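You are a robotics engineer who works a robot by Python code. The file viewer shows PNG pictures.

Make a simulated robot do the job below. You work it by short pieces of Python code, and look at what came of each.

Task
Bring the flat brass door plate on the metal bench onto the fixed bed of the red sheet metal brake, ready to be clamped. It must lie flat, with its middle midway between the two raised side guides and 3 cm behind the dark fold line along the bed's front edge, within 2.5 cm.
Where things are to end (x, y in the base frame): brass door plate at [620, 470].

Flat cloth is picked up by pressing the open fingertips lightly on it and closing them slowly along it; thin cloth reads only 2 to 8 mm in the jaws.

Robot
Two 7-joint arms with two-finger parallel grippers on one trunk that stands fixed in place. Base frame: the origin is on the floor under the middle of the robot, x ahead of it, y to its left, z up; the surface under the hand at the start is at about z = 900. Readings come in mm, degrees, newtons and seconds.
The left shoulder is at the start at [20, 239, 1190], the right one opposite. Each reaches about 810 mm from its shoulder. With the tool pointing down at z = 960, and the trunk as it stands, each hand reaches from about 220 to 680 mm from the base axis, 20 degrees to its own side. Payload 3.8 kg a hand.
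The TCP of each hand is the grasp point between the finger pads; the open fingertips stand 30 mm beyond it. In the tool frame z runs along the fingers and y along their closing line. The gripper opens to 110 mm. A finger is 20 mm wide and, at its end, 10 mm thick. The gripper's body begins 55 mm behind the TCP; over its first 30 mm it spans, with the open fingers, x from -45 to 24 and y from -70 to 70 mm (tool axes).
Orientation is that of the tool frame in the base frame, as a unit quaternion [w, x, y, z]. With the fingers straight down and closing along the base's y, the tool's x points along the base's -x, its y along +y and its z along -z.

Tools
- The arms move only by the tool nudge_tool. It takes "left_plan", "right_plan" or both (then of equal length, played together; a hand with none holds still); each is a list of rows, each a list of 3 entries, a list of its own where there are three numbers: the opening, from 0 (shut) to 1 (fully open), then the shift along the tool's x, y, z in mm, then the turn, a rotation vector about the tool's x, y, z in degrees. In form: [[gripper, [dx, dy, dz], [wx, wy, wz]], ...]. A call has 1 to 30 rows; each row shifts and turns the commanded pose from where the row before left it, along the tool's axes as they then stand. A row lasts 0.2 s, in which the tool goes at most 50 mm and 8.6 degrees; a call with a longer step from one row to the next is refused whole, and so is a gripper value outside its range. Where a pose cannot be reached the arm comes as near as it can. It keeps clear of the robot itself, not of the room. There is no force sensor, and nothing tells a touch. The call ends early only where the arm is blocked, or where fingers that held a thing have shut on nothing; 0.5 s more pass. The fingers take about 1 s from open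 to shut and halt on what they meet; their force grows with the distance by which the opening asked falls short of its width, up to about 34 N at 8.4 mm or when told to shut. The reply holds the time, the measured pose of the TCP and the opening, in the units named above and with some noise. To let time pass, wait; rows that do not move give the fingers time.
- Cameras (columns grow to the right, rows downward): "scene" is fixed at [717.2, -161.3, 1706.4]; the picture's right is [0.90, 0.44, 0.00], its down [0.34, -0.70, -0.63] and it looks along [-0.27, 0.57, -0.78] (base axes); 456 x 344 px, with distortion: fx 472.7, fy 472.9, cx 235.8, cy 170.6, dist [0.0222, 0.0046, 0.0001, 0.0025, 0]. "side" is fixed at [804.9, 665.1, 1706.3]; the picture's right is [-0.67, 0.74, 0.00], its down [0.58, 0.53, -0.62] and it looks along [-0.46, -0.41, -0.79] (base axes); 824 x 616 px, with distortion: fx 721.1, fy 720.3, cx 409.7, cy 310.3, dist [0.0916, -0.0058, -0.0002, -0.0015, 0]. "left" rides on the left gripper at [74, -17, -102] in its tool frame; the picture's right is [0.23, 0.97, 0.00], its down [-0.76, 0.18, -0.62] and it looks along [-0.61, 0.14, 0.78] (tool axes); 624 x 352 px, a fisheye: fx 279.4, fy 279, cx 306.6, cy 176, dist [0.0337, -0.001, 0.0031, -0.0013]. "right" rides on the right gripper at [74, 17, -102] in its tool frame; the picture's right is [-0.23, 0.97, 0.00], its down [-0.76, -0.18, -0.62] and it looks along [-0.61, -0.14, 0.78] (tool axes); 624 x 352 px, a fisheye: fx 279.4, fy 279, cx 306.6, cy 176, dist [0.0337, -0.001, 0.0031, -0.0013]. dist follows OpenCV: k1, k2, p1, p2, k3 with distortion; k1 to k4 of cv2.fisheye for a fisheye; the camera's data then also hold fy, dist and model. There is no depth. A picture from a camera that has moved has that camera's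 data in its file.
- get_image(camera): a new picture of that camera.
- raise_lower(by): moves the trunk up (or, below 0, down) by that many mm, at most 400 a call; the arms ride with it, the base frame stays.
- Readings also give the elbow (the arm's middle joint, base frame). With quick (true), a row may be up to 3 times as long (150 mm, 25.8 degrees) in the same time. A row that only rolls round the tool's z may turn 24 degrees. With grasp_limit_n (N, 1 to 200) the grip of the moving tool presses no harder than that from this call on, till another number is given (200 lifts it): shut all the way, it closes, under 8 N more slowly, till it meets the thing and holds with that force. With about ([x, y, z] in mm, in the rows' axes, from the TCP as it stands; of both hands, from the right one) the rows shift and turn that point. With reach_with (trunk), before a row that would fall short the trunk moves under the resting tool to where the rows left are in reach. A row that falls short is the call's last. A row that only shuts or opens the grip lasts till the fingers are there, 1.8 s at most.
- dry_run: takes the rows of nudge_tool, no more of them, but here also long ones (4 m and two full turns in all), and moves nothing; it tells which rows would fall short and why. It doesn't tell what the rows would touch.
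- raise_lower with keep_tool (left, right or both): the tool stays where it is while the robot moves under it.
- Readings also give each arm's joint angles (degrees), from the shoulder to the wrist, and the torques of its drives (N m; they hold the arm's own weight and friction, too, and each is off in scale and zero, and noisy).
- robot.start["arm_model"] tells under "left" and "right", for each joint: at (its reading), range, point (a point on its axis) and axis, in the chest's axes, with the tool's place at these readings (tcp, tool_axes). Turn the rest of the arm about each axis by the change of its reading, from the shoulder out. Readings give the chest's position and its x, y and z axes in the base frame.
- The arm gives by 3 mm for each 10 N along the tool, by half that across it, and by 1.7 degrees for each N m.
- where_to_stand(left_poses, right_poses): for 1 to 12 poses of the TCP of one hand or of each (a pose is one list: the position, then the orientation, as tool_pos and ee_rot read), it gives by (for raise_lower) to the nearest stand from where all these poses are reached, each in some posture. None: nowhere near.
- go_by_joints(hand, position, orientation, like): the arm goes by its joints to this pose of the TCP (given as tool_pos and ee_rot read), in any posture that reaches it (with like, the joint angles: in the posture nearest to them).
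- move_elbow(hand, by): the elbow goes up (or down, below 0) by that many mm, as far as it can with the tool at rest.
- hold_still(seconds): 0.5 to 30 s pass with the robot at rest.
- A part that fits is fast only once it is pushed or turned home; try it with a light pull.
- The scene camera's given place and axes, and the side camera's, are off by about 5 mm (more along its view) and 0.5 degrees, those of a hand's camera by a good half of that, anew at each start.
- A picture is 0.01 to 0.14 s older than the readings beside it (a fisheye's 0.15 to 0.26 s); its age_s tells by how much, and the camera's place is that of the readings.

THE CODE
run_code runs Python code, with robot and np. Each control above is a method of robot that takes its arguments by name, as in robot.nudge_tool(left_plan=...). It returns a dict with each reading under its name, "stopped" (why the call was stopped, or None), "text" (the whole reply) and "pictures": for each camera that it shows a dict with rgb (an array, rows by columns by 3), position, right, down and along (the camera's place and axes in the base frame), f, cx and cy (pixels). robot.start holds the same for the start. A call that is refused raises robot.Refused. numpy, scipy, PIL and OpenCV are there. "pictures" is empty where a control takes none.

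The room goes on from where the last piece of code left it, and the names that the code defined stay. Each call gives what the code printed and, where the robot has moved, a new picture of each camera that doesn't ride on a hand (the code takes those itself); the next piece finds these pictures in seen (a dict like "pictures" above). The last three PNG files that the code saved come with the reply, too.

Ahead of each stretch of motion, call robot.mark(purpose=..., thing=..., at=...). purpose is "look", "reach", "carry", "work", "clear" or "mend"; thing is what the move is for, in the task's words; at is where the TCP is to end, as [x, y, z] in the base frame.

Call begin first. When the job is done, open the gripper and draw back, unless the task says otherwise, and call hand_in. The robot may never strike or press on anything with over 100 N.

Request:
begin()

```text
The code runs in /workdir/runs/start0.
time_s: 0.0
left_tool_pos: [357.1, 446.1, 1194.9]
left_ee_rot: [0.0, 0.0, 1.0, 0.0]
left_width: 110.1
left_joint angles: [-8.4, 117.5, 21.3, 100.8, 119.0, -95.4, 19.5]
left_joint torques: [7.17, 16.05, 5.73, -2.81, -0.01, 0.12, -0.15]
left_elbow: [68.9, 520.5, 1344.5]
right_tool_pos: [414.3, 81.5, 1156.9]
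right_ee_rot: [0.0, -0.001, 1.0, 0.0]
right_width: 110.0
right_joint angles: [99.8, -3.3, -73.4, 74.0, -84.7, 108.0, -100.4]
right_joint torques: [15.13, 0.37, 6.51, -0.57, -0.09, 0.22, 0.07]
right_elbow: [334.9, -189.5, 1250.1]
trunk travel left (down, up): [-287.0, 283.0]
chest position: [-0.2, 0.2, 1189.6]
chest axes: [[1.0, 0.0, 0.0], [0.0, 1.0, 0.0], [0.0, 0.0, 1.0]]
at 0 s; pictures: scene, side
```

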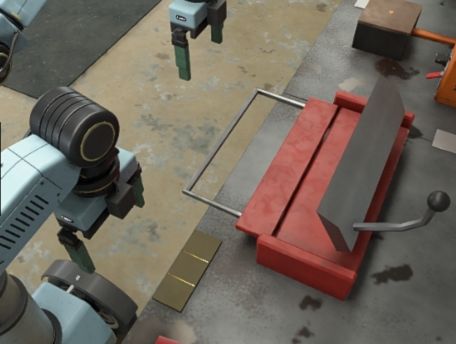

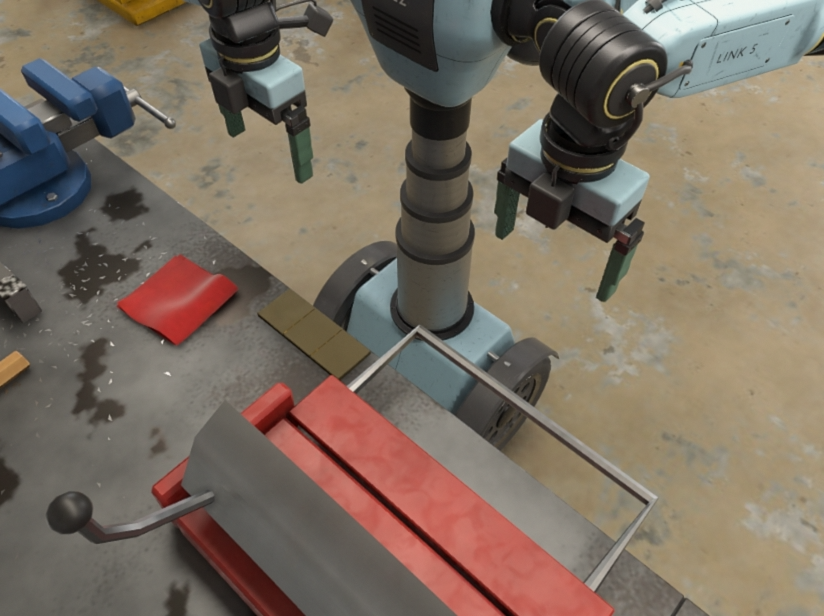

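```python
import numpy as np, cv2
from PIL import Image
print(robot.start.keys())
for k,v in robot.start.items():
    if k!='pictures': print(k, v)
P={}
for c in ['scene','side','left','right']:
    r=robot.get_image(camera=c)
    P[c]=r['pictures'][c]
    print(c,{k:(v if k!='rgb' else v.shape) for k,v in P[c].items()})
def up(img,name,s=2,box=None):
    im=Image.fromarray(img)
    if box: im=im.crop(box)
    im=im.resize((int(im.width*s),int(im.height*s)),Image.LANCZOS); im.save(name)
up(P['scene']['rgb'],'scene.png',3)
up(P['left']['rgb'],'left.png',2)
up(P['right']['rgb'],'right.png',2)
```

```text
dict_keys(['stopped', 'text', 'time_s', 'left_tool_pos', 'left_ee_rot', 'left_width', 'left_joint angles', 'left_joint torques', 'left_elbow', 'right_tool_pos', 'right_ee_rot', 'right_width', 'right_joint angles', 'right_joint torques', 'right_elbow', 'trunk travel left (down, up)', 'chest position', 'chest axes', 'pictures', 'arm_model'])
stopped None
text time_s: 0.0
left_tool_pos: [357.1, 446.1, 1194.9]
left_ee_rot: [0.0, 0.0, 1.0, 0.0]
left_width: 110.1
left_joint angles: [-8.4, 117.5, 21.3, 100.8, 119.0, -95.4, 19.5]
left_joint torques: [7.17, 16.05, 5.73, -2.81, -0.01, 0.12, -0.15]
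left_elbow: [68.9, 520.5, 1344.5]
right_tool_pos: [414.3, 81.5, 1156.9]
right_ee_rot: [0.0, -0.001, 1.0, 0.0]
right_width: 110.0
right_joint angles: [99.8, -3.3, -73.4, 74.0, -84.7, 108.0, -100.4]
right_joint torques: [15.13, 0.37, 6.51, -0.57, -0.09, 0.22, 0.07]
right_elbow: [334.9, -189.5, 1250.1]
trunk travel left (down, up): [-287.0, 283.0]
chest position: [-0.2, 0.2, 1189.6]
chest axes: [[1.0, 0.0, 0.0], [0.0, 1.0, 0.0], [0.0, 0.0, 1.0]]
time_s 0.0
left_tool_pos [357.1, 446.1, 1194.9]
left_ee_rot [0.0, 0.0, 1.0, 0.0]
left_width 110.1
left_joint angles [-8.4, 117.5, 21.3, 100.8, 119.0, -95.4, 19.5]
left_joint torques [7.17, 16.05, 5.73, -2.81, -0.01, 0.12, -0.15]
left_elbow [68.9, 520.5, 1344.5]
right_tool_pos [414.3, 81.5, 1156.9]
right_ee_rot [0.0, -0.001, 1.0, 0.0]
right_width 110.0
right_joint angles [99.8, -3.3, -73.4, 74.0, -84.7, 108.0, -100.4]
right_joint torques [15.13, 0.37, 6.51, -0.57, -0.09, 0.22, 0.07]
right_elbow [334.9, -189.5, 1250.1]
trunk travel left (down, up) [-287.0, 283.0]
chest position [-0.2, 0.2, 1189.6]
chest axes [[1.0, 0.0, 0.0], [0.0, 1.0, 0.0], [0.0, 0.0, 1.0]]
arm_model {'left': {'at': [-8.4, 117.48, 21.33, 100.83, 118.98, -95.4, 19.49], 'range': [[-66.0, 170.0], [-23.0, 147.0], [-147.0, 147.0], [2.0, 144.0], [-164.0, 164.0], [-115.0, 115.0], [-172.0, 172.0]], 'point': [[20.0, 169.8, 0.0], [20.0, 238.8, 0.0], [26.5, 324.6, 44.1], [70.4, 519.9, 152.6], [167.1, 513.2, 175.8], [357.1, 446.1, 194.9], [357.1, 446.1, 139.9]], 'axis': [[0.0, -1.0, 0.0], [0.9893, 0.0, -0.1461], [-0.0674, -0.8872, -0.4564], [0.2391, 0.4298, -0.8707], [-0.9388, 0.3315, -0.0942], [-0.3329, -0.943, -0.0003], [-0.0002, -0.0003, 1.0]], 'slides': [False, False, False, False, False, False, False], 'tcp': [357.1, 446.1, 4.9], 'tool_axes': [[-1.0, -0.0008, -0.0002], [-0.0008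, 1.0, 0.0003], [0.0002, 0.0003, -1.0]]}, 'right': {'at': [99.8, -3.29, -73.37, 74.04, -84.67, 108.0, -100.37], 'range': [[-66.0, 170.0], [-23.0, 147.0], [-147.0, 147.0], [2.0, 144.0], [-164.0, 164.0], [-115.0, 115.0], [-172.0, 172.0]], 'point': [[20.0, -169.8, 0.0], [20.0, -238.8, 0.0], [115.2, -233.3, 16.4], [334.1, -192.0, 62.8], [379.3, -109.1, 94.9], [414.0, 80.2, 157.4], [414.0, 80.2, 102.4]], 'axis': [[0.0, -1.0, 0.0], [0.1702, 0.0, -0.9854], [0.9838, 0.0574, 0.1699], [-0.1469, -0.2858, 0.947], [0.1715, 0.9355, 0.3089], [-0.9836, 0.1804, 0.0], [0.0, 0.0, -1.0]], 'slides': [False, False, False, False, False, False, False], 'tcp': [414.0, 80.2, -32.6], 'tool_axes': [[-1.0, 0.0003, 0.0], [0.0003, 1.0, 0.0], [0.0, 0.0, -1.0]]}}
scene {'position': array([ 717.2, -161.3, 1706.4]), 'right': array([0.8994, 0.4371, 0.    ]), 'down': array([ 0.3399, -0.6993, -0.6288]), 'along': array([-0.2749,  0.5656, -0.7776]), 'f': 472.7, 'cx': 235.8, 'cy': 170.6, 'fy': 472.9, 'dist': array([0.0222, 0.0046, 0.0001, 0.0025, 0.    ]), 'model': 'radial', 'age_s': 0.019, 'rgb': (344, 456, 3)}
side {'position': array([ 804.9,  665.1, 1706.3]), 'right': array([-0.6713,  0.7412,  0.    ]), 'down': array([ 0.5833,  0.5283, -0.6169]), 'along': array([-0.4573, -0.4141, -0.787 ]), 'f': 721.1, 'cx': 409.7, 'cy': 310.3, 'fy': 720.3, 'dist': array([ 0.0916, -0.0058, -0.0002, -0.0015,  0.    ]), 'model': 'radial', 'age_s': 0.032, 'rgb': (616, 824, 3)}
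left {'position': array([ 283.6,  429.1, 1297.2]), 'right': array([-0.2285,  0.9736, -0.    ]), 'down': array([0.7614, 0.1787, 0.6231]), 'along': array([ 0.6066,  0.1424, -0.7821]), 'f': 279.4, 'cx': 306.6, 'cy': 176.0, 'fy': 279.0, 'dist': array([ 0.0337, -0.001 ,  0.0031, -0.0013]), 'model': 'fisheye', 'age_s': 0.207, 'rgb': (352, 624, 3)}
right {'position': array([ 339.4,   97.2, 1259.7]), 'right': array([0.2277, 0.9738, 0.0017]), 'down': array([ 0.761 , -0.179 ,  0.6236]), 'along': array([ 0.6075, -0.1407, -0.7817]), 'f': 279.4, 'cx': 306.6, 'cy': 176.0, 'fy': 279.0, 'dist': array([ 0.0337, -0.001 ,  0.0031, -0.0013]), 'model': 'fisheye', 'age_s': 0.21, 'rgb': (352, 624, 3)}
at 0 s; pictures: scene.png, left.png, right.png
```

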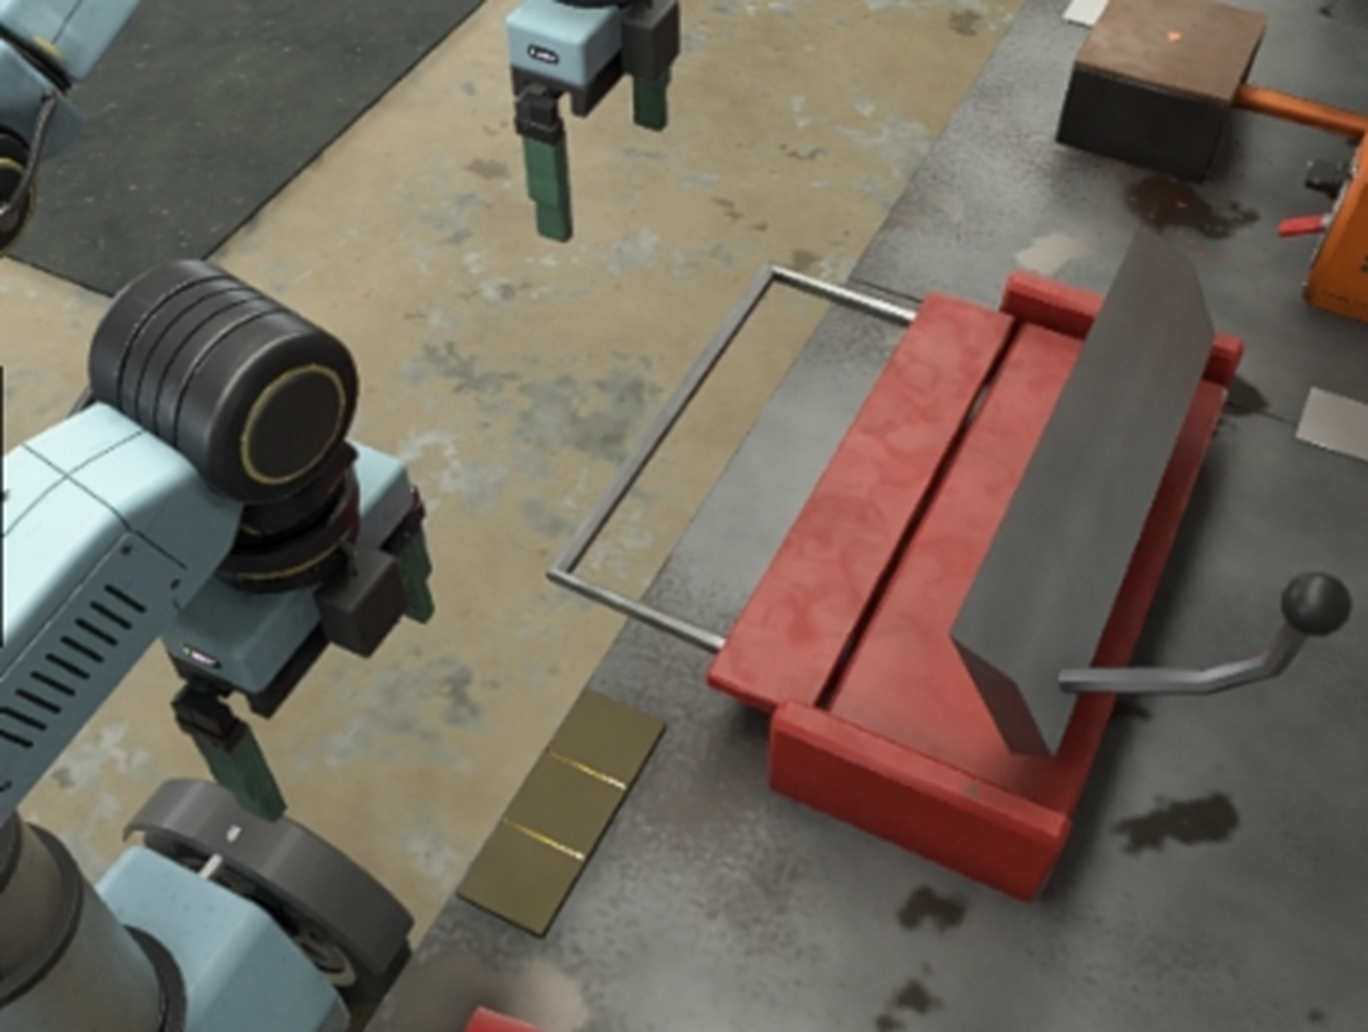

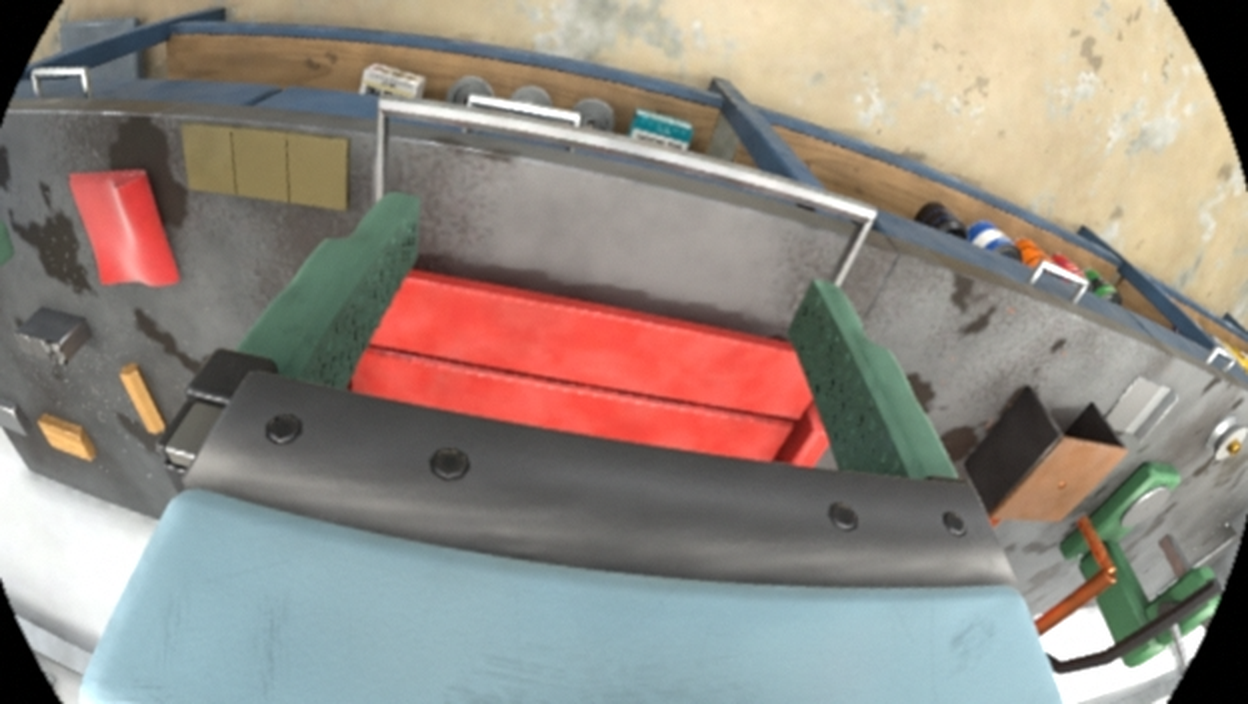

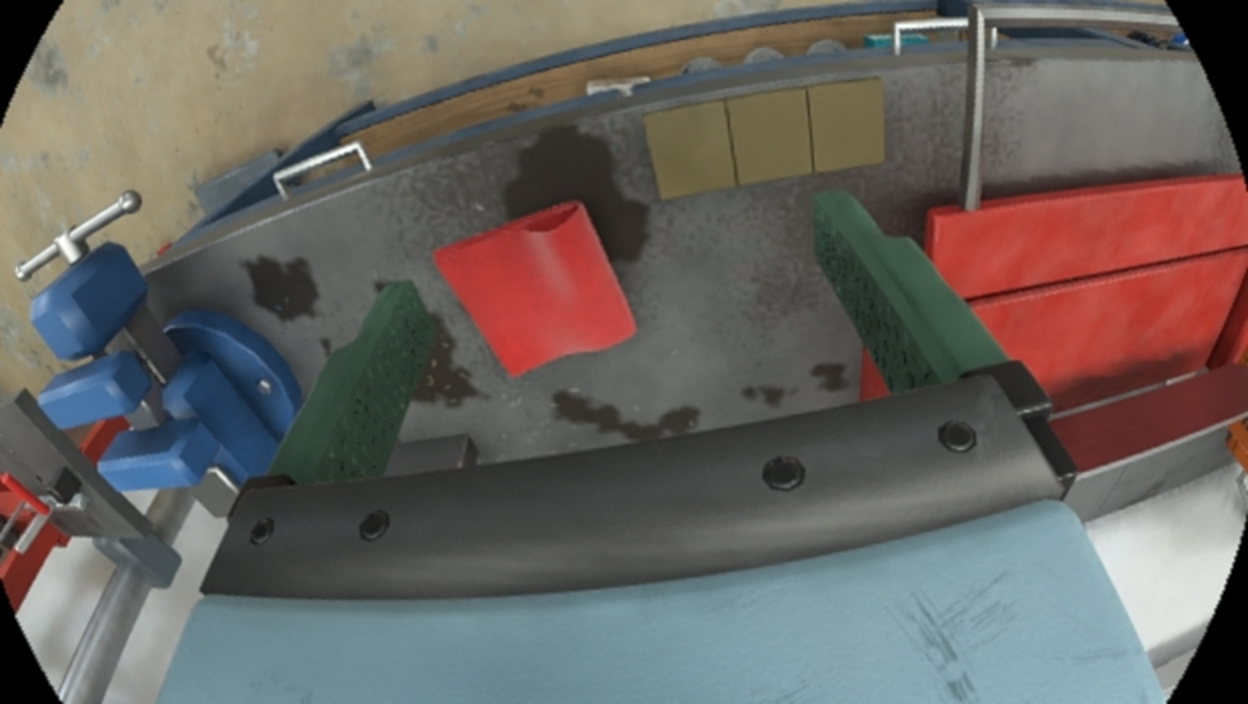

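```python
def K(p): return np.array([[p['f'],0,p['cx']],[0,p.get('fy',p['f']),p['cy']],[0,0,1.]])
def Rm(p): return np.stack([p['right'],p['down'],p['along']],1)
def ray(p,uv):
    a=np.array(uv,float).reshape(1,1,2)
    if p['model']=='fisheye': n=cv2.fisheye.undistortPoints(a,K(p),np.array(p['dist'])).ravel()
    else: n=cv2.undistortPoints(a,K(p),np.array(p['dist'])).ravel()
    d=Rm(p)@np.array([n[0],n[1],1]); return d/np.linalg.norm(d)
def onz(p,uv,z):
    d=ray(p,uv); return p['position']+d*(z-p['position'][2])/d[2]
def proj(p,X):
    X=np.atleast_2d(np.array(X,float)); c=(X-p['position'])@Rm(p)
    if p['model']=='fisheye': u=cv2.fisheye.projectPoints(c.reshape(-1,1,3),np.zeros(3),np.zeros(3),K(p),np.array(p['dist']))[0]
    else: u=cv2.projectPoints(c.reshape(-1,1,3),np.zeros(3),np.zeros(3),K(p),np.array(p['dist']))[0]
    return u.reshape(-1,2)
def tri(obs):
    A=np.zeros((3,3));b=np.zeros(3)
    for p,uv in obs:
        d=ray(p,uv);M=np.eye(3)-np.outer(d,d);A+=M;b+=M@p['position']
    X=np.linalg.solve(A,b)
    res=[np.linalg.norm(np.cross(X-p['position'],ray(p,uv))) for p,uv in obs]
    return X.round(1),np.round(res,1)
np.set_printoptions(suppress=True,precision=2)
up(P['scene']['rgb'],'a.png',10,(140,220,240,320))
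up(P['side']['rgb'],'b.png',8,(245,275,385,395))
up(P['right']['rgb'],'c.png',8,(310,20,460,115))
```

```text
at 0 s; pictures: a.png, b.png, c.png
```

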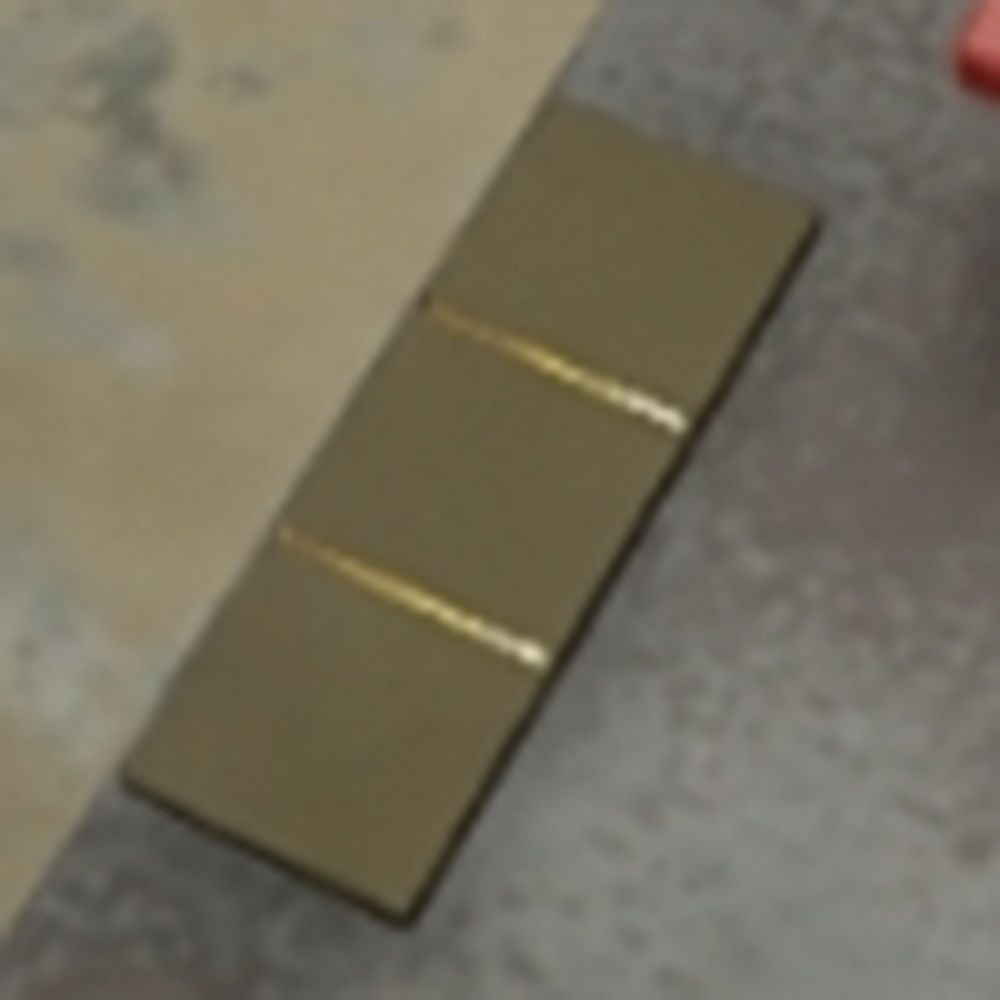

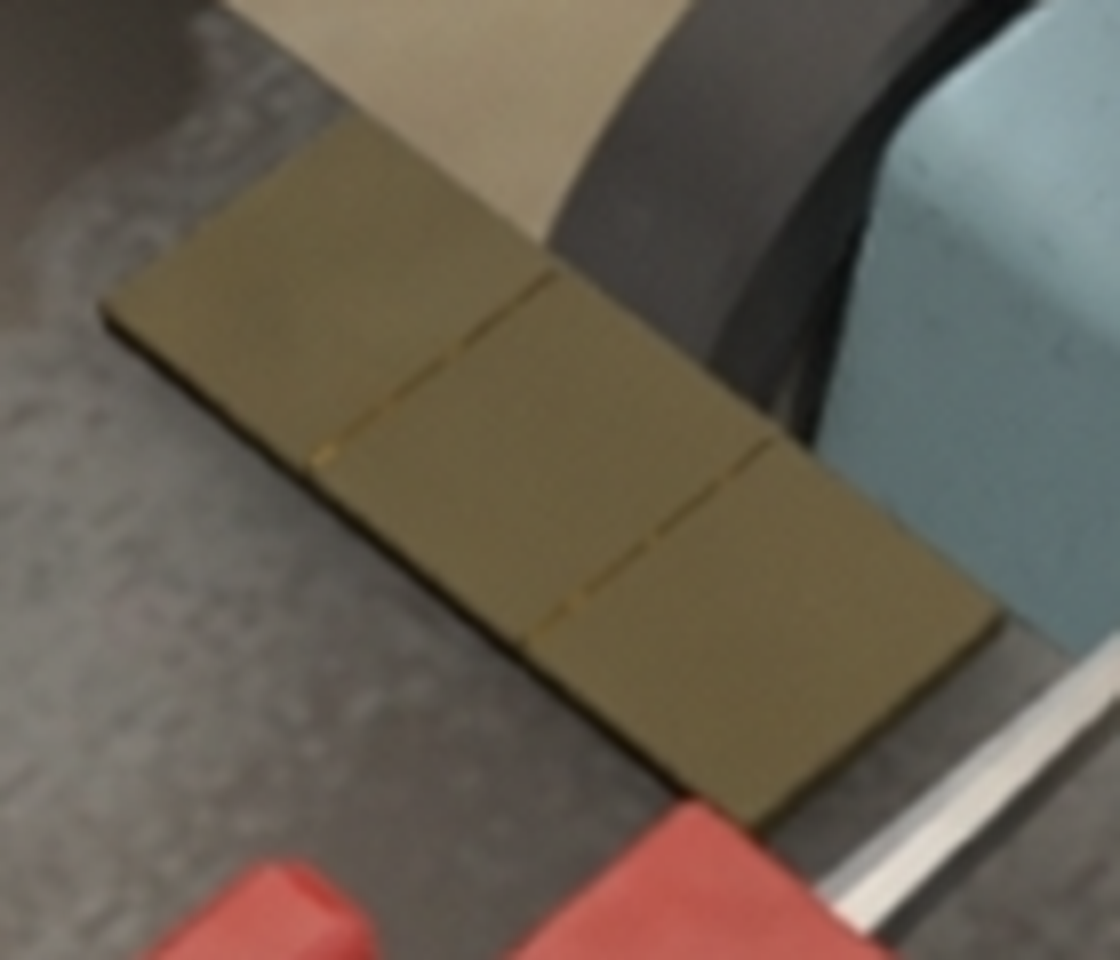

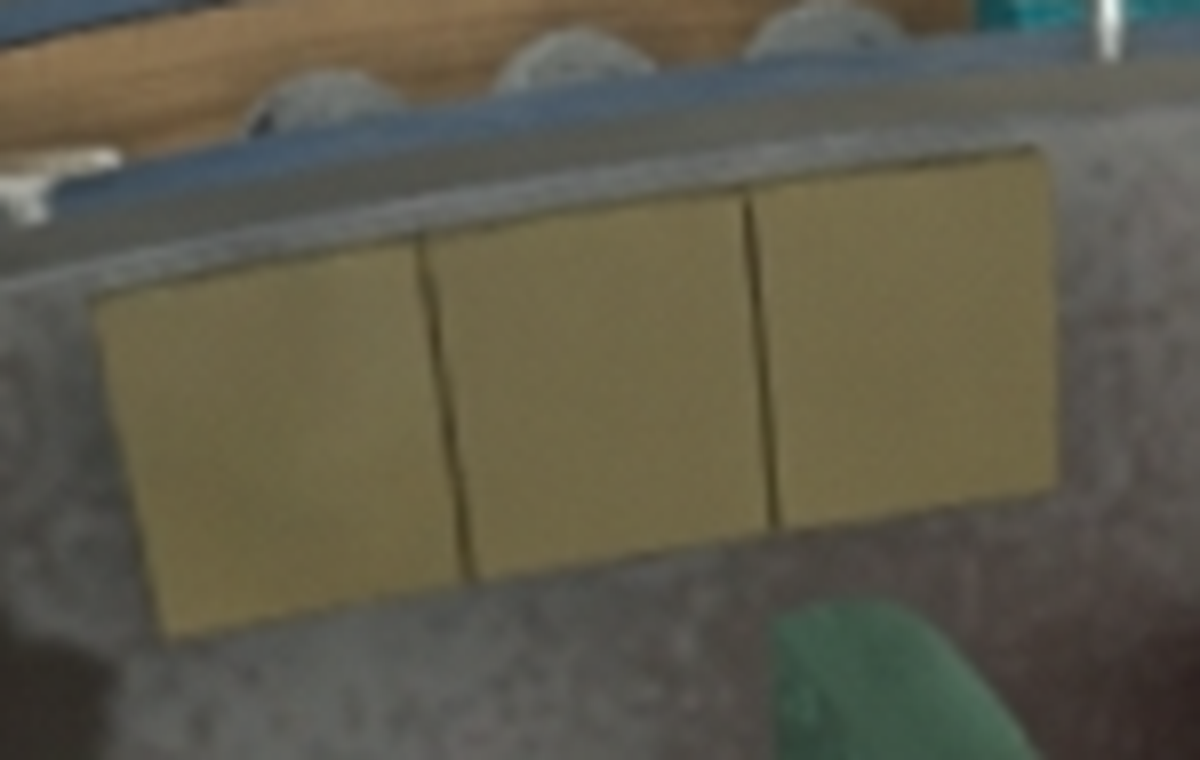

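```python
def cp(x,y,s,o): return (o[0]+x/s-.5,o[1]+y/s-.5)
sc=lambda x,y:(P['scene'],cp(x,y,10,(140,220)))
sd=lambda x,y:(P['side'],cp(x,y,8,(245,275)))
rr=lambda x,y:(P['right'],cp(x,y,8,(310,20)))
C={'near_right':[sc(122,770),sd(362,110),rr(92,298)],
'far_right':[sc(405,912),sd(100,303),rr(166,641)],
'far_left':[sc(818,208),sd(752,826),rr(1058,487)],
'near_left':[sc(560,92),sd(1000,610),rr(1043,152)]}
for k,o in C.items():
    print(k,tri(o),[onz(p,uv,903)[:2] for p,uv in o])
up(P['left']['rgb'],'a.png',10,(80,40,200,120))
up(P['side']['rgb'],'b.png',2.5,(30,300,680,616))
up(P['scene']['rgb'],'c.png',5,(175,65,456,310))
```

```text
near_right (array([428.6,  93.7, 912.6]), array([1.6, 0.4, 1.5])) [array([424.2 ,  95.47]), array([424.46,  86.71]), array([431.72,  95.03])]
far_right (array([488.1,  93.2, 913.5]), array([2.5, 1. , 2. ])) [array([483.24,  94.83]), array([484.94,  85.87]), array([493.65,  94.98])]
far_left (array([487.6, 251.6, 910.7]), array([2.5, 1.1, 2. ])) [array([484.14, 253.35]), array([484.74, 248.79]), array([492.82, 256.46])]
near_left (array([429.4, 251.8, 909.8]), array([1.2, 0.6, 1. ])) [array([425.98, 254.48]), array([426.36, 248.86]), array([432.12, 255.23])]
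at 0 s; pictures: a.png, b.png, c.png
```

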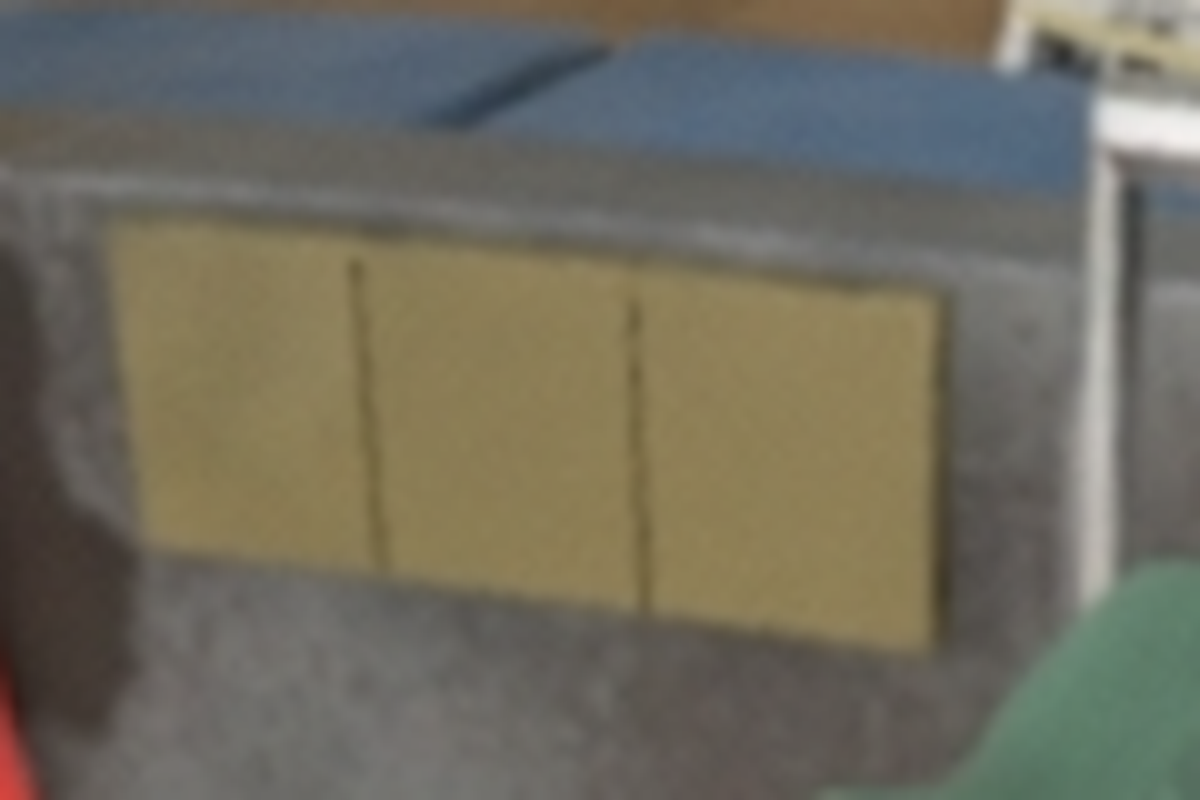

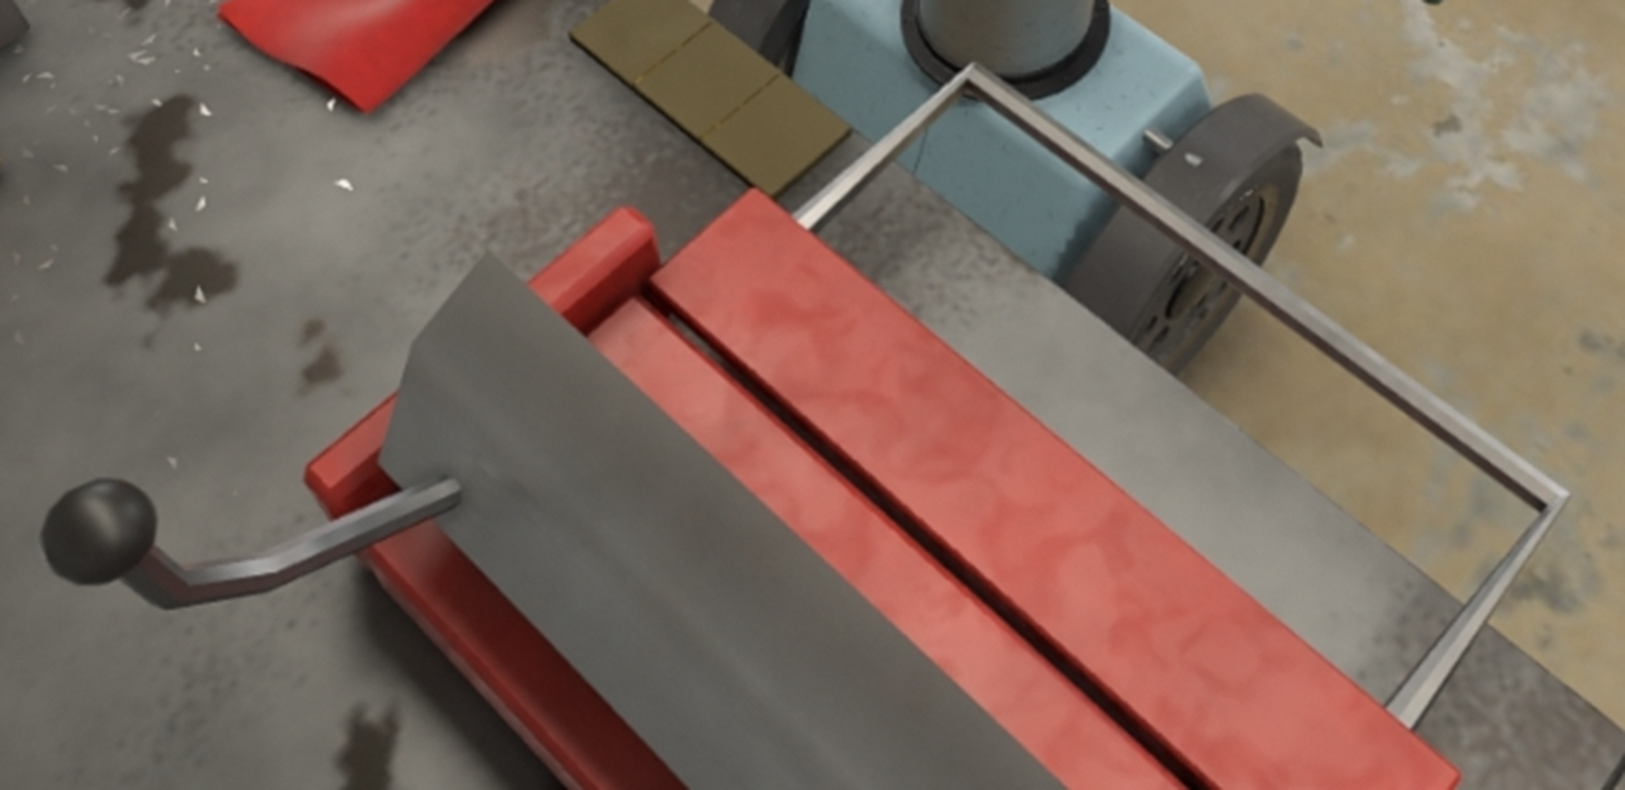

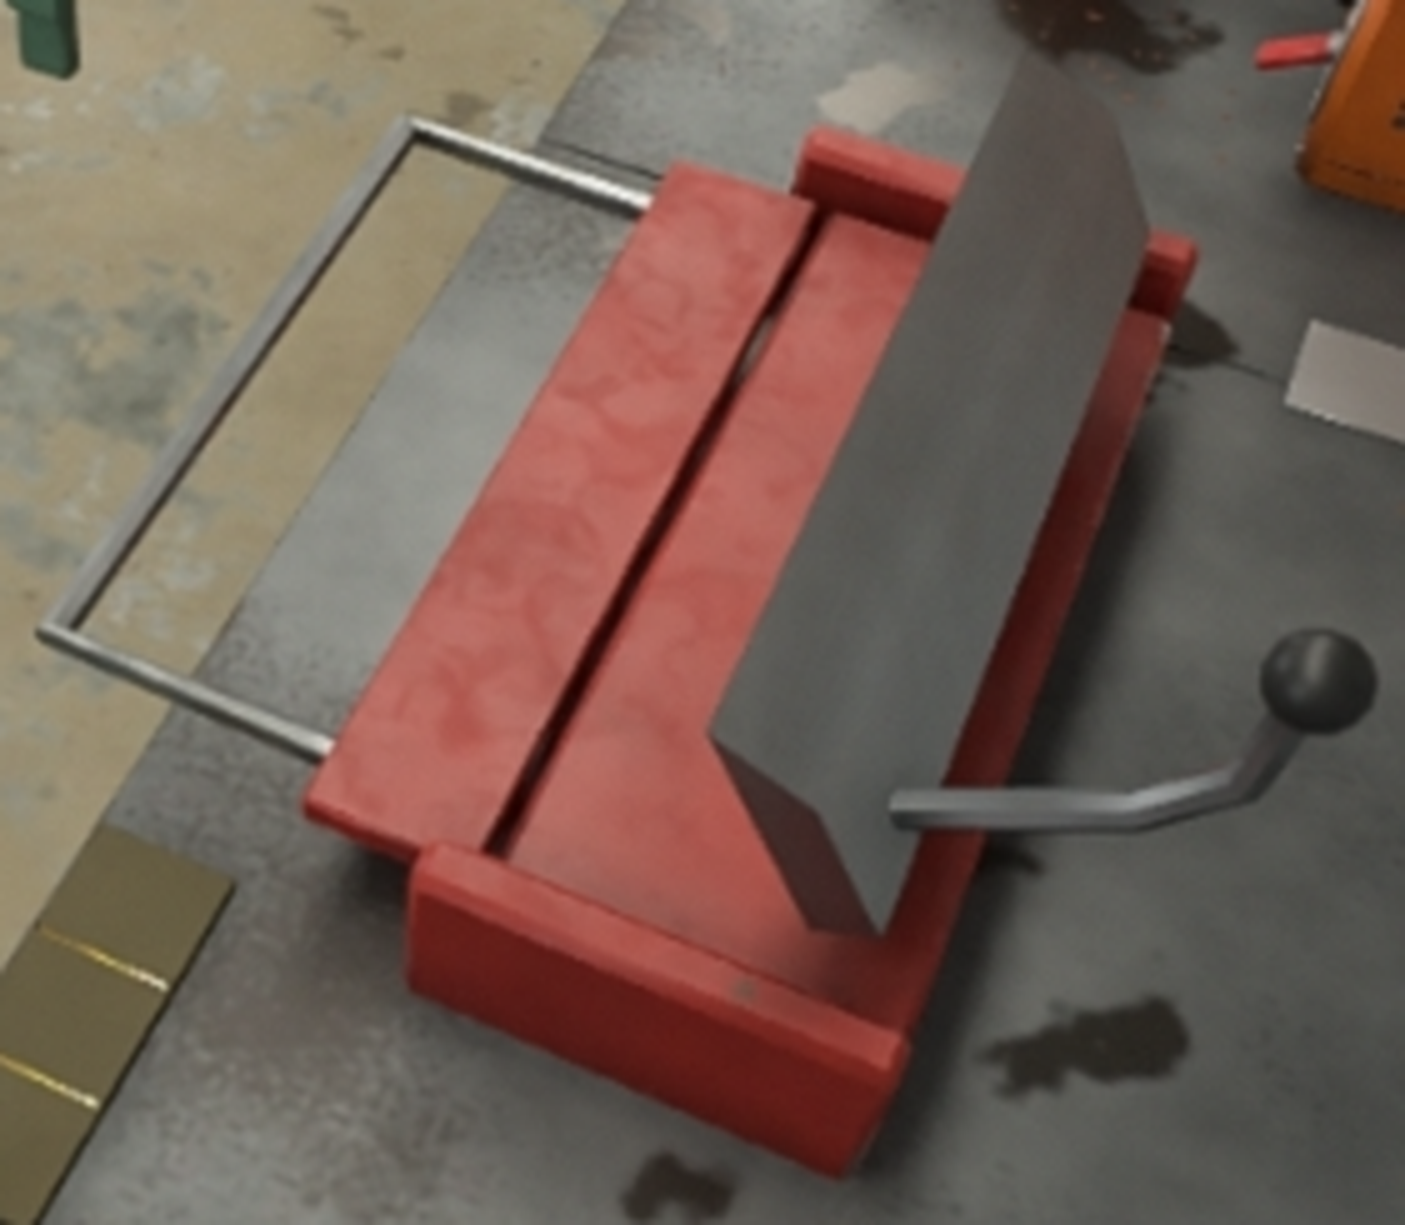

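```python
ll=lambda x,y:(P['left'],cp(x,y,10,(80,40)))
C['near_right'].append(ll(104,214));C['far_right'].append(ll(145,547));C['far_left'].append(ll(932,655));C['near_left'].append(ll(938,296))
for k,o in C.items():
    print(k,tri(o),tri(o[2:]))
s2=lambda x,y:(P['scene'],cp(x,y,5,(175,65)))
d2=lambda x,y:(P['side'],cp(x,y,2.5,(30,300)))
l2=lambda x,y:(P['left'],cp(x,y,2,(0,0)))
r2=lambda x,y:(P['right'],cp(x,y,2,(0,0)))
B={'leaf_nr':[s2(305,800),d2(752,187),r2(930,209)],
'leaf_nl':[s2(675,162),d2(1460,775)],
'handle_r':[s2(48,630),d2(972,72),l2(383,104),r2(977,13)],
'handle_l':[s2(410,125),d2(1558,497),l2(872,212)],
'beam_edge_r':[s2(710,735),d2(487,252)],
'beam_back_r':[s2(880,933),d2(380,462)],
'knob':[s2(1318,680),d2(99,531)],
'guide_r_front':[s2(430,855),d2(628,210)],
'guide_r_back':[s2(900,1050),d2(310,472)],
}
for k,o in B.items(): print(k,tri(o))
for z in [955,960,965,970]:
    print(z,[onz(*o,z) for o in [s2(820,212),s2(495,850),d2(648,288),d2(1190,780),l2(368,348),l2(795,420)]])
```

```text
near_right (array([429.4,  95.1, 909.7]), array([3.3, 3.1, 0.6, 5.6])) (array([433. ,  95.2, 902.2]), array([1., 1.]))
far_right (array([489.3,  95.1, 910.7]), array([4.7, 3. , 0.9, 6.7])) (array([495.2,  95.1, 901.9]), array([1., 1.]))
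far_left (array([488.9, 253.8, 909.6]), array([4.7, 1.9, 1.1, 5.9])) (array([493.7, 256.4, 903.8]), array([1.2, 1.2]))
near_left (array([430. , 254. , 907.8]), array([3. , 2.5, 1.2, 5.2])) (array([433.4, 256.2, 901.3]), array([0.8, 0.8]))
leaf_nr (array([508.2, 266.3, 956.3]), array([1.2, 1.5, 1.3]))
leaf_nl (array([507. , 669.8, 945.3]), array([0.2, 0.2]))
handle_r (array([383.8, 298.8, 953.6]), array([4. , 1.8, 5.5, 0.9]))
handle_l (array([383.9, 638.9, 950.4]), array([3.5, 2.6, 2.6]))
beam_edge_r (array([ 648.7,  275.1, 1079.8]), array([1., 1.]))
beam_back_r (array([ 720.1,  275.9, 1006.1]), array([2.9, 2.9]))
knob (array([ 807.2,  314.3, 1156.9]), array([3.6, 3.6]))
guide_r_front (array([567.6, 248.2, 987.6]), array([1.3, 1.3]))
guide_r_back (array([739.4, 247.9, 987.9]), array([3.2, 3.2]))
955 [array([580.82, 656.35, 955.  ]), array([580.06, 279.53, 955.  ]), array([580.95, 269.19, 955.  ]), array([584.59, 593.19, 955.  ]), array([590.31, 292.31, 955.  ]), array([587.06, 667.79, 955.  ])]
960 [array([581.72, 650.91, 960.  ]), array([580.98, 276.6 , 960.  ]), array([582.44, 271.83, 960.  ]), array([586.05, 593.67, 960.  ]), array([585.83, 294.31, 960.  ]), array([582.63, 664.3 , 960.  ])]
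965 [array([582.63, 645.47, 965.  ]), array([581.89, 273.67, 965.  ]), array([583.93, 274.46, 965.  ]), array([587.52, 594.15, 965.  ]), array([581.35, 296.3 , 965.  ]), array([578.19, 660.81, 965.  ])]
970 [array([583.54, 640.03, 970.  ]), array([582.8 , 270.73, 970.  ]), array([585.42, 277.1 , 970.  ]), array([588.98, 594.63, 970.  ]), array([576.87, 298.3 , 970.  ]), array([573.76, 657.32, 970.  ])]
at 0 s; pictures: none, as the robot has not moved
```

```python
from scipy.spatial.transform import Rotation as Ro, Slerp
def ony(p,uv,y):
    d=ray(p,uv); return p['position']+d*(y-p['position'][1])/d[1]
for n,o in {'edge':s2(710,735),'lowback':s2(810,925),'topback':s2(880,933),'topmid':s2(815,805)}.items(): print(n,ony(*o,275))
print('guide L inner base',onz(*s2(835,212),955),onz(*s2(925,238),955),'guide R inner base',onz(*d2(590,332),955),onz(*d2(635,297),955))
def q2R(q): return Ro.from_quat([q[1],q[2],q[3],q[0]])
def R2q(R): q=R.as_quat(); return [float(q[3]),float(q[0]),float(q[1]),float(q[2])]
R0=q2R([0,0,1,0])
def ori(yaw,tilt): return Ro.from_euler('z',yaw,degrees=True)*Ro.from_euler('y',-tilt,degrees=True)*R0
TH=20
Rpick=ori(-90,TH);Rplace=ori(0,TH)
print(Rpick.as_matrix(),Rplace.as_matrix())
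def rows(p,R,poses):
    out=[]
    for (pn,Rn,g) in poses:
        out.append([float(g),[float(v) for v in R.inv().apply(np.array(pn)-p)],[float(v) for v in (R.inv()*Rn).as_rotvec(degrees=True)]])
        p=np.array(pn,float);R=Rn
    return out
pc=np.array(robot.start['left_tool_pos']);Rc=R0
poses=[([463,200,1000],Rpick,.72),([463,180,932],Rpick,.72),([463,190,1020],Rpick,.5),([520,470,1010],Rplace,.5),([615,470,995],Rplace,.5),([615,470,985],Rplace,.5),([560,470,1080],Rplace,.7)]
print(robot.dry_run(left_plan=rows(pc,Rc,poses))['text'])
up(P['side']['rgb'],'a.png',4,(470,0,730,310))
up(P['side']['rgb'],'b.png',6,(180,0,350,190))
```

```text
edge [ 647.69  275.   1080.27]
lowback [695.12 275.   996.27]
topback [ 717.29  275.   1008.19]
topmid [ 685.04  275.   1064.87]
guide L inner base [586.97 659.32 955.  ] [628.78 660.64 955.  ] guide R inner base [614.4  266.71 955.  ] [588.25 268.28 955.  ]
[[-0.    1.    0.  ]
 [ 0.94  0.   -0.34]
 [-0.34  0.   -0.94]] [[-0.94  0.    0.34]
 [ 0.    1.    0.  ]
 [-0.34  0.   -0.94]]
every row is in reach
at 0 s; pictures: scene, side, a.png, b.png
```

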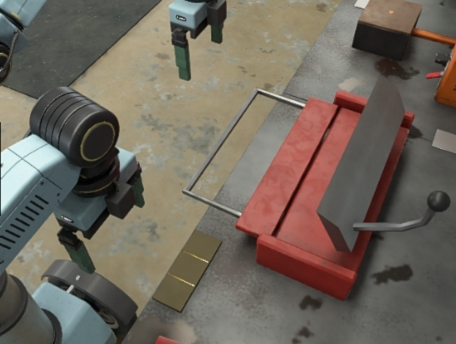

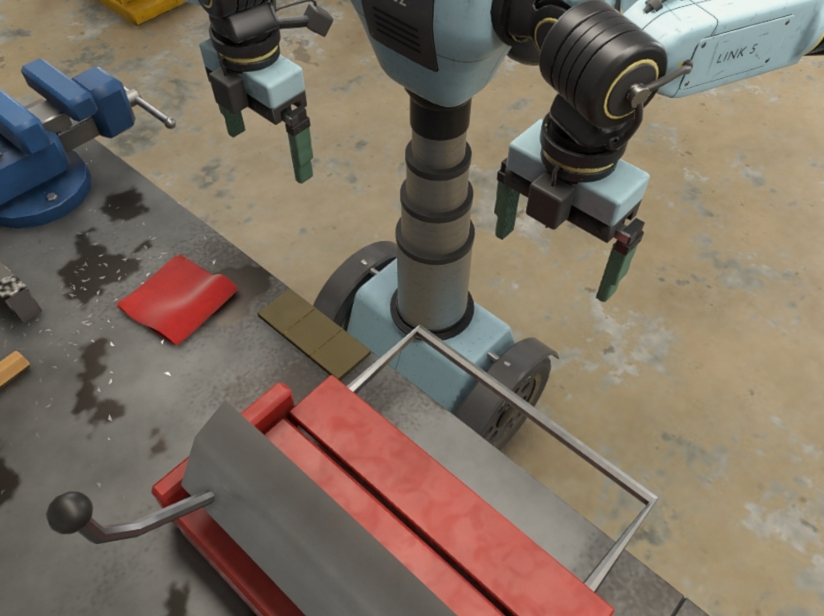

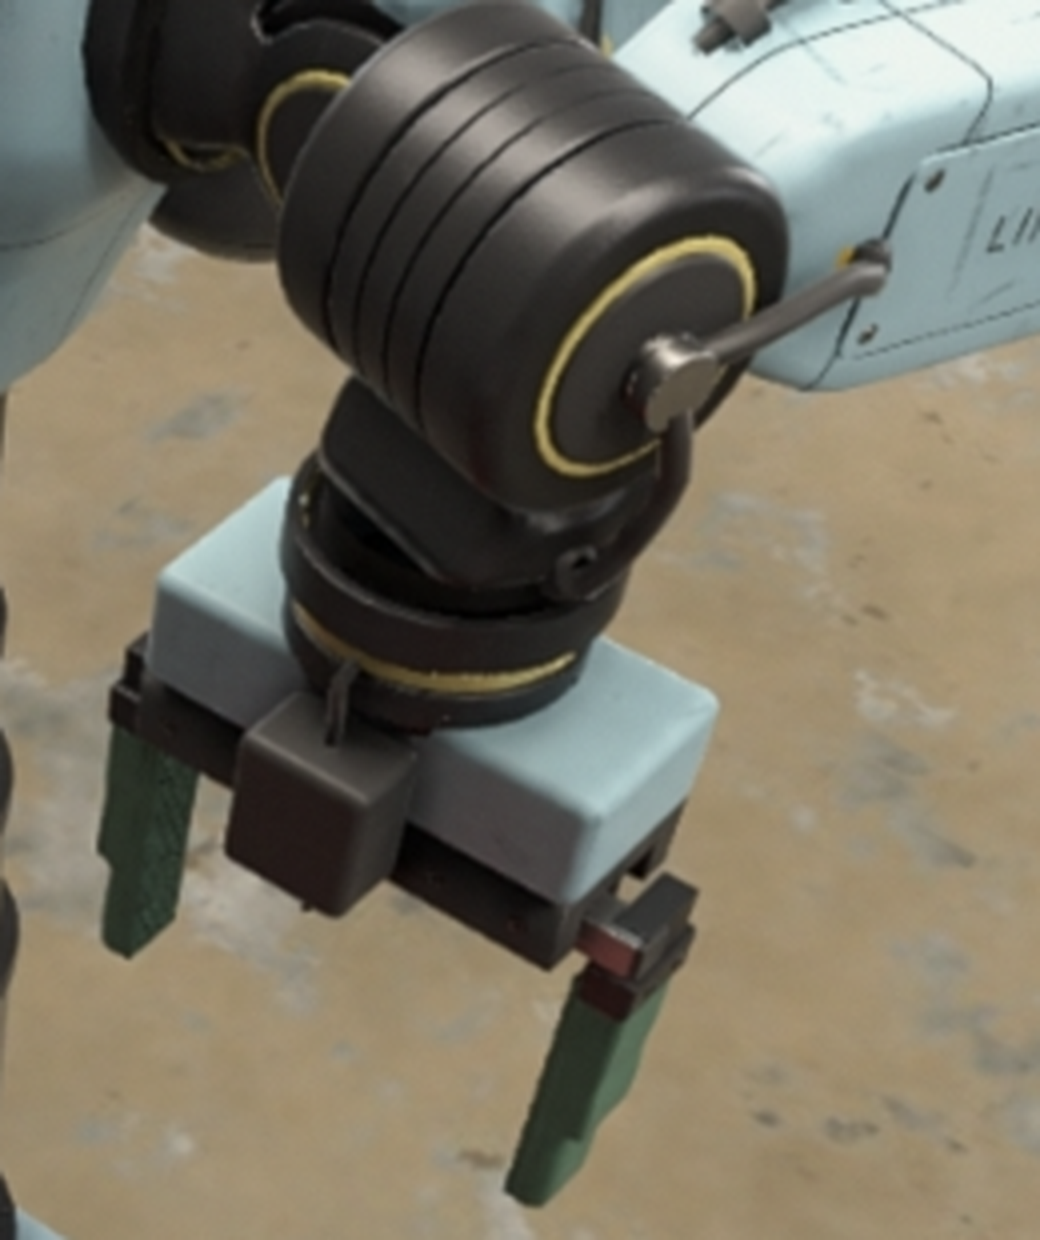

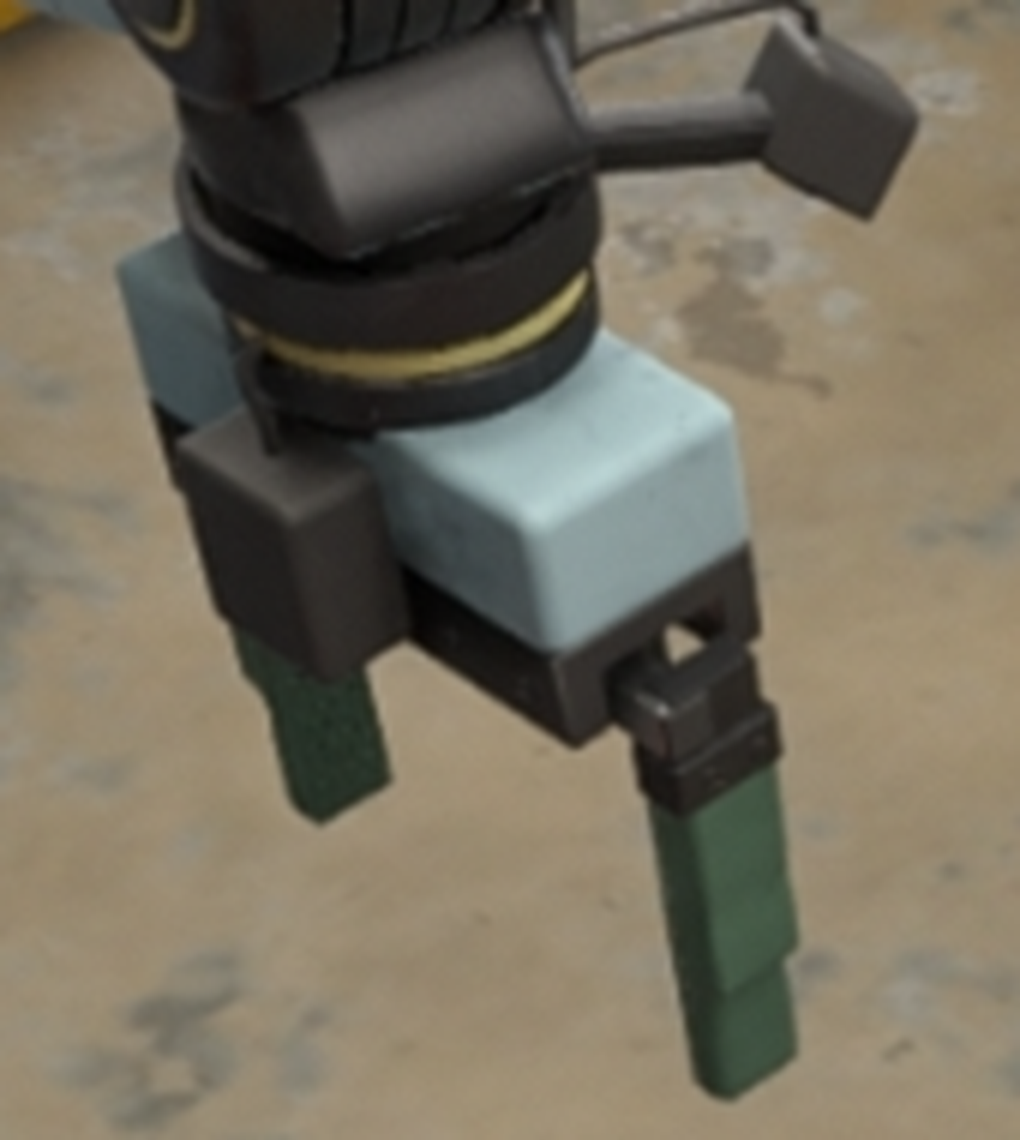

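```python
def prof(n,ramp=3):
    v=np.array([min(1,(i+.7)/ramp,(n-i-.3)/ramp) for i in range(n)]); return np.cumsum(v)/v.sum()
def line(p1,R1,g1,n,g0=None,ramp=3):
    s=prof(n,ramp); sl=Slerp([0,1],Ro.concatenate([Rc,R1]))
    if g0 is None: g0=g1
    return [(pc+(np.array(p1,float)-pc)*t,sl(min(t,1)),g0+(g1-g0)*min(1,(i+1)/min(n,6))) for i,t in enumerate(s)]
def go(poses,**kw):
    global pc,Rc,last
    last=robot.nudge_tool(left_plan=rows(pc,Rc,poses),**kw)
    pc=np.array(poses[-1][0],float);Rc=poses[-1][1]
    print(last['text']); print('cmd',pc,'err',np.array(last['left_tool_pos'])-pc,'rot err (base)',(q2R(last['left_ee_rot'])*Rc.inv()).as_rotvec(degrees=True))
    return last
robot.mark(purpose='reach',thing='brass door plate',at=[463,180,932])
go(line([463,185,975],Rpick,0.72,15,g0=1.0))
r=robot.get_image(camera='left');L1=r['pictures']['left'];print(r['text'])
up(L1['rgb'],'a.png',2.5)
R1=robot.get_image(camera='right')['pictures']['right'];up(R1['rgb'],'b.png',2.5)
```

```text
time_s: 3.4
left_tool_pos: [463.6, 185.0, 976.0]
left_ee_rot: [0.124, 0.697, 0.696, -0.123]
left_width: 79.3
left_joint angles: [-66.2, 138.6, 49.6, 99.7, 122.4, -50.1, -51.1]
left_joint torques: [13.44, 3.01, 5.89, -1.63, 0.15, 0.25, -0.15]
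left_elbow: [264.1, 434.2, 1275.7]
right_tool_pos: [414.5, 81.4, 1156.9]
right_ee_rot: [0.0, -0.001, 1.0, 0.0]
right_width: 110.0
right_joint angles: [99.8, -3.3, -73.4, 74.0, -84.7, 108.0, -100.4]
right_joint torques: [14.79, 0.52, 6.19, -0.62, -0.08, 0.19, 0.07]
right_elbow: [334.9, -189.5, 1250.1]
left joints allow a turn about the tool's z of: [120.0, -230.0]
trunk travel left (down, up): [-287.0, 283.0]
chest position: [0.0, -0.0, 1189.6]
chest axes: [[1.0, 0.0, -0.0002], [0.0, 1.0, 0.0002], [0.0002, -0.0002, 1.0]]
cmd [463. 185. 975.] err [0.6 0.  1. ] rot err (base) [-0.11 -0.09 -0.07]
taken
at 4 s; pictures: scene, side, a.png, b.png
```

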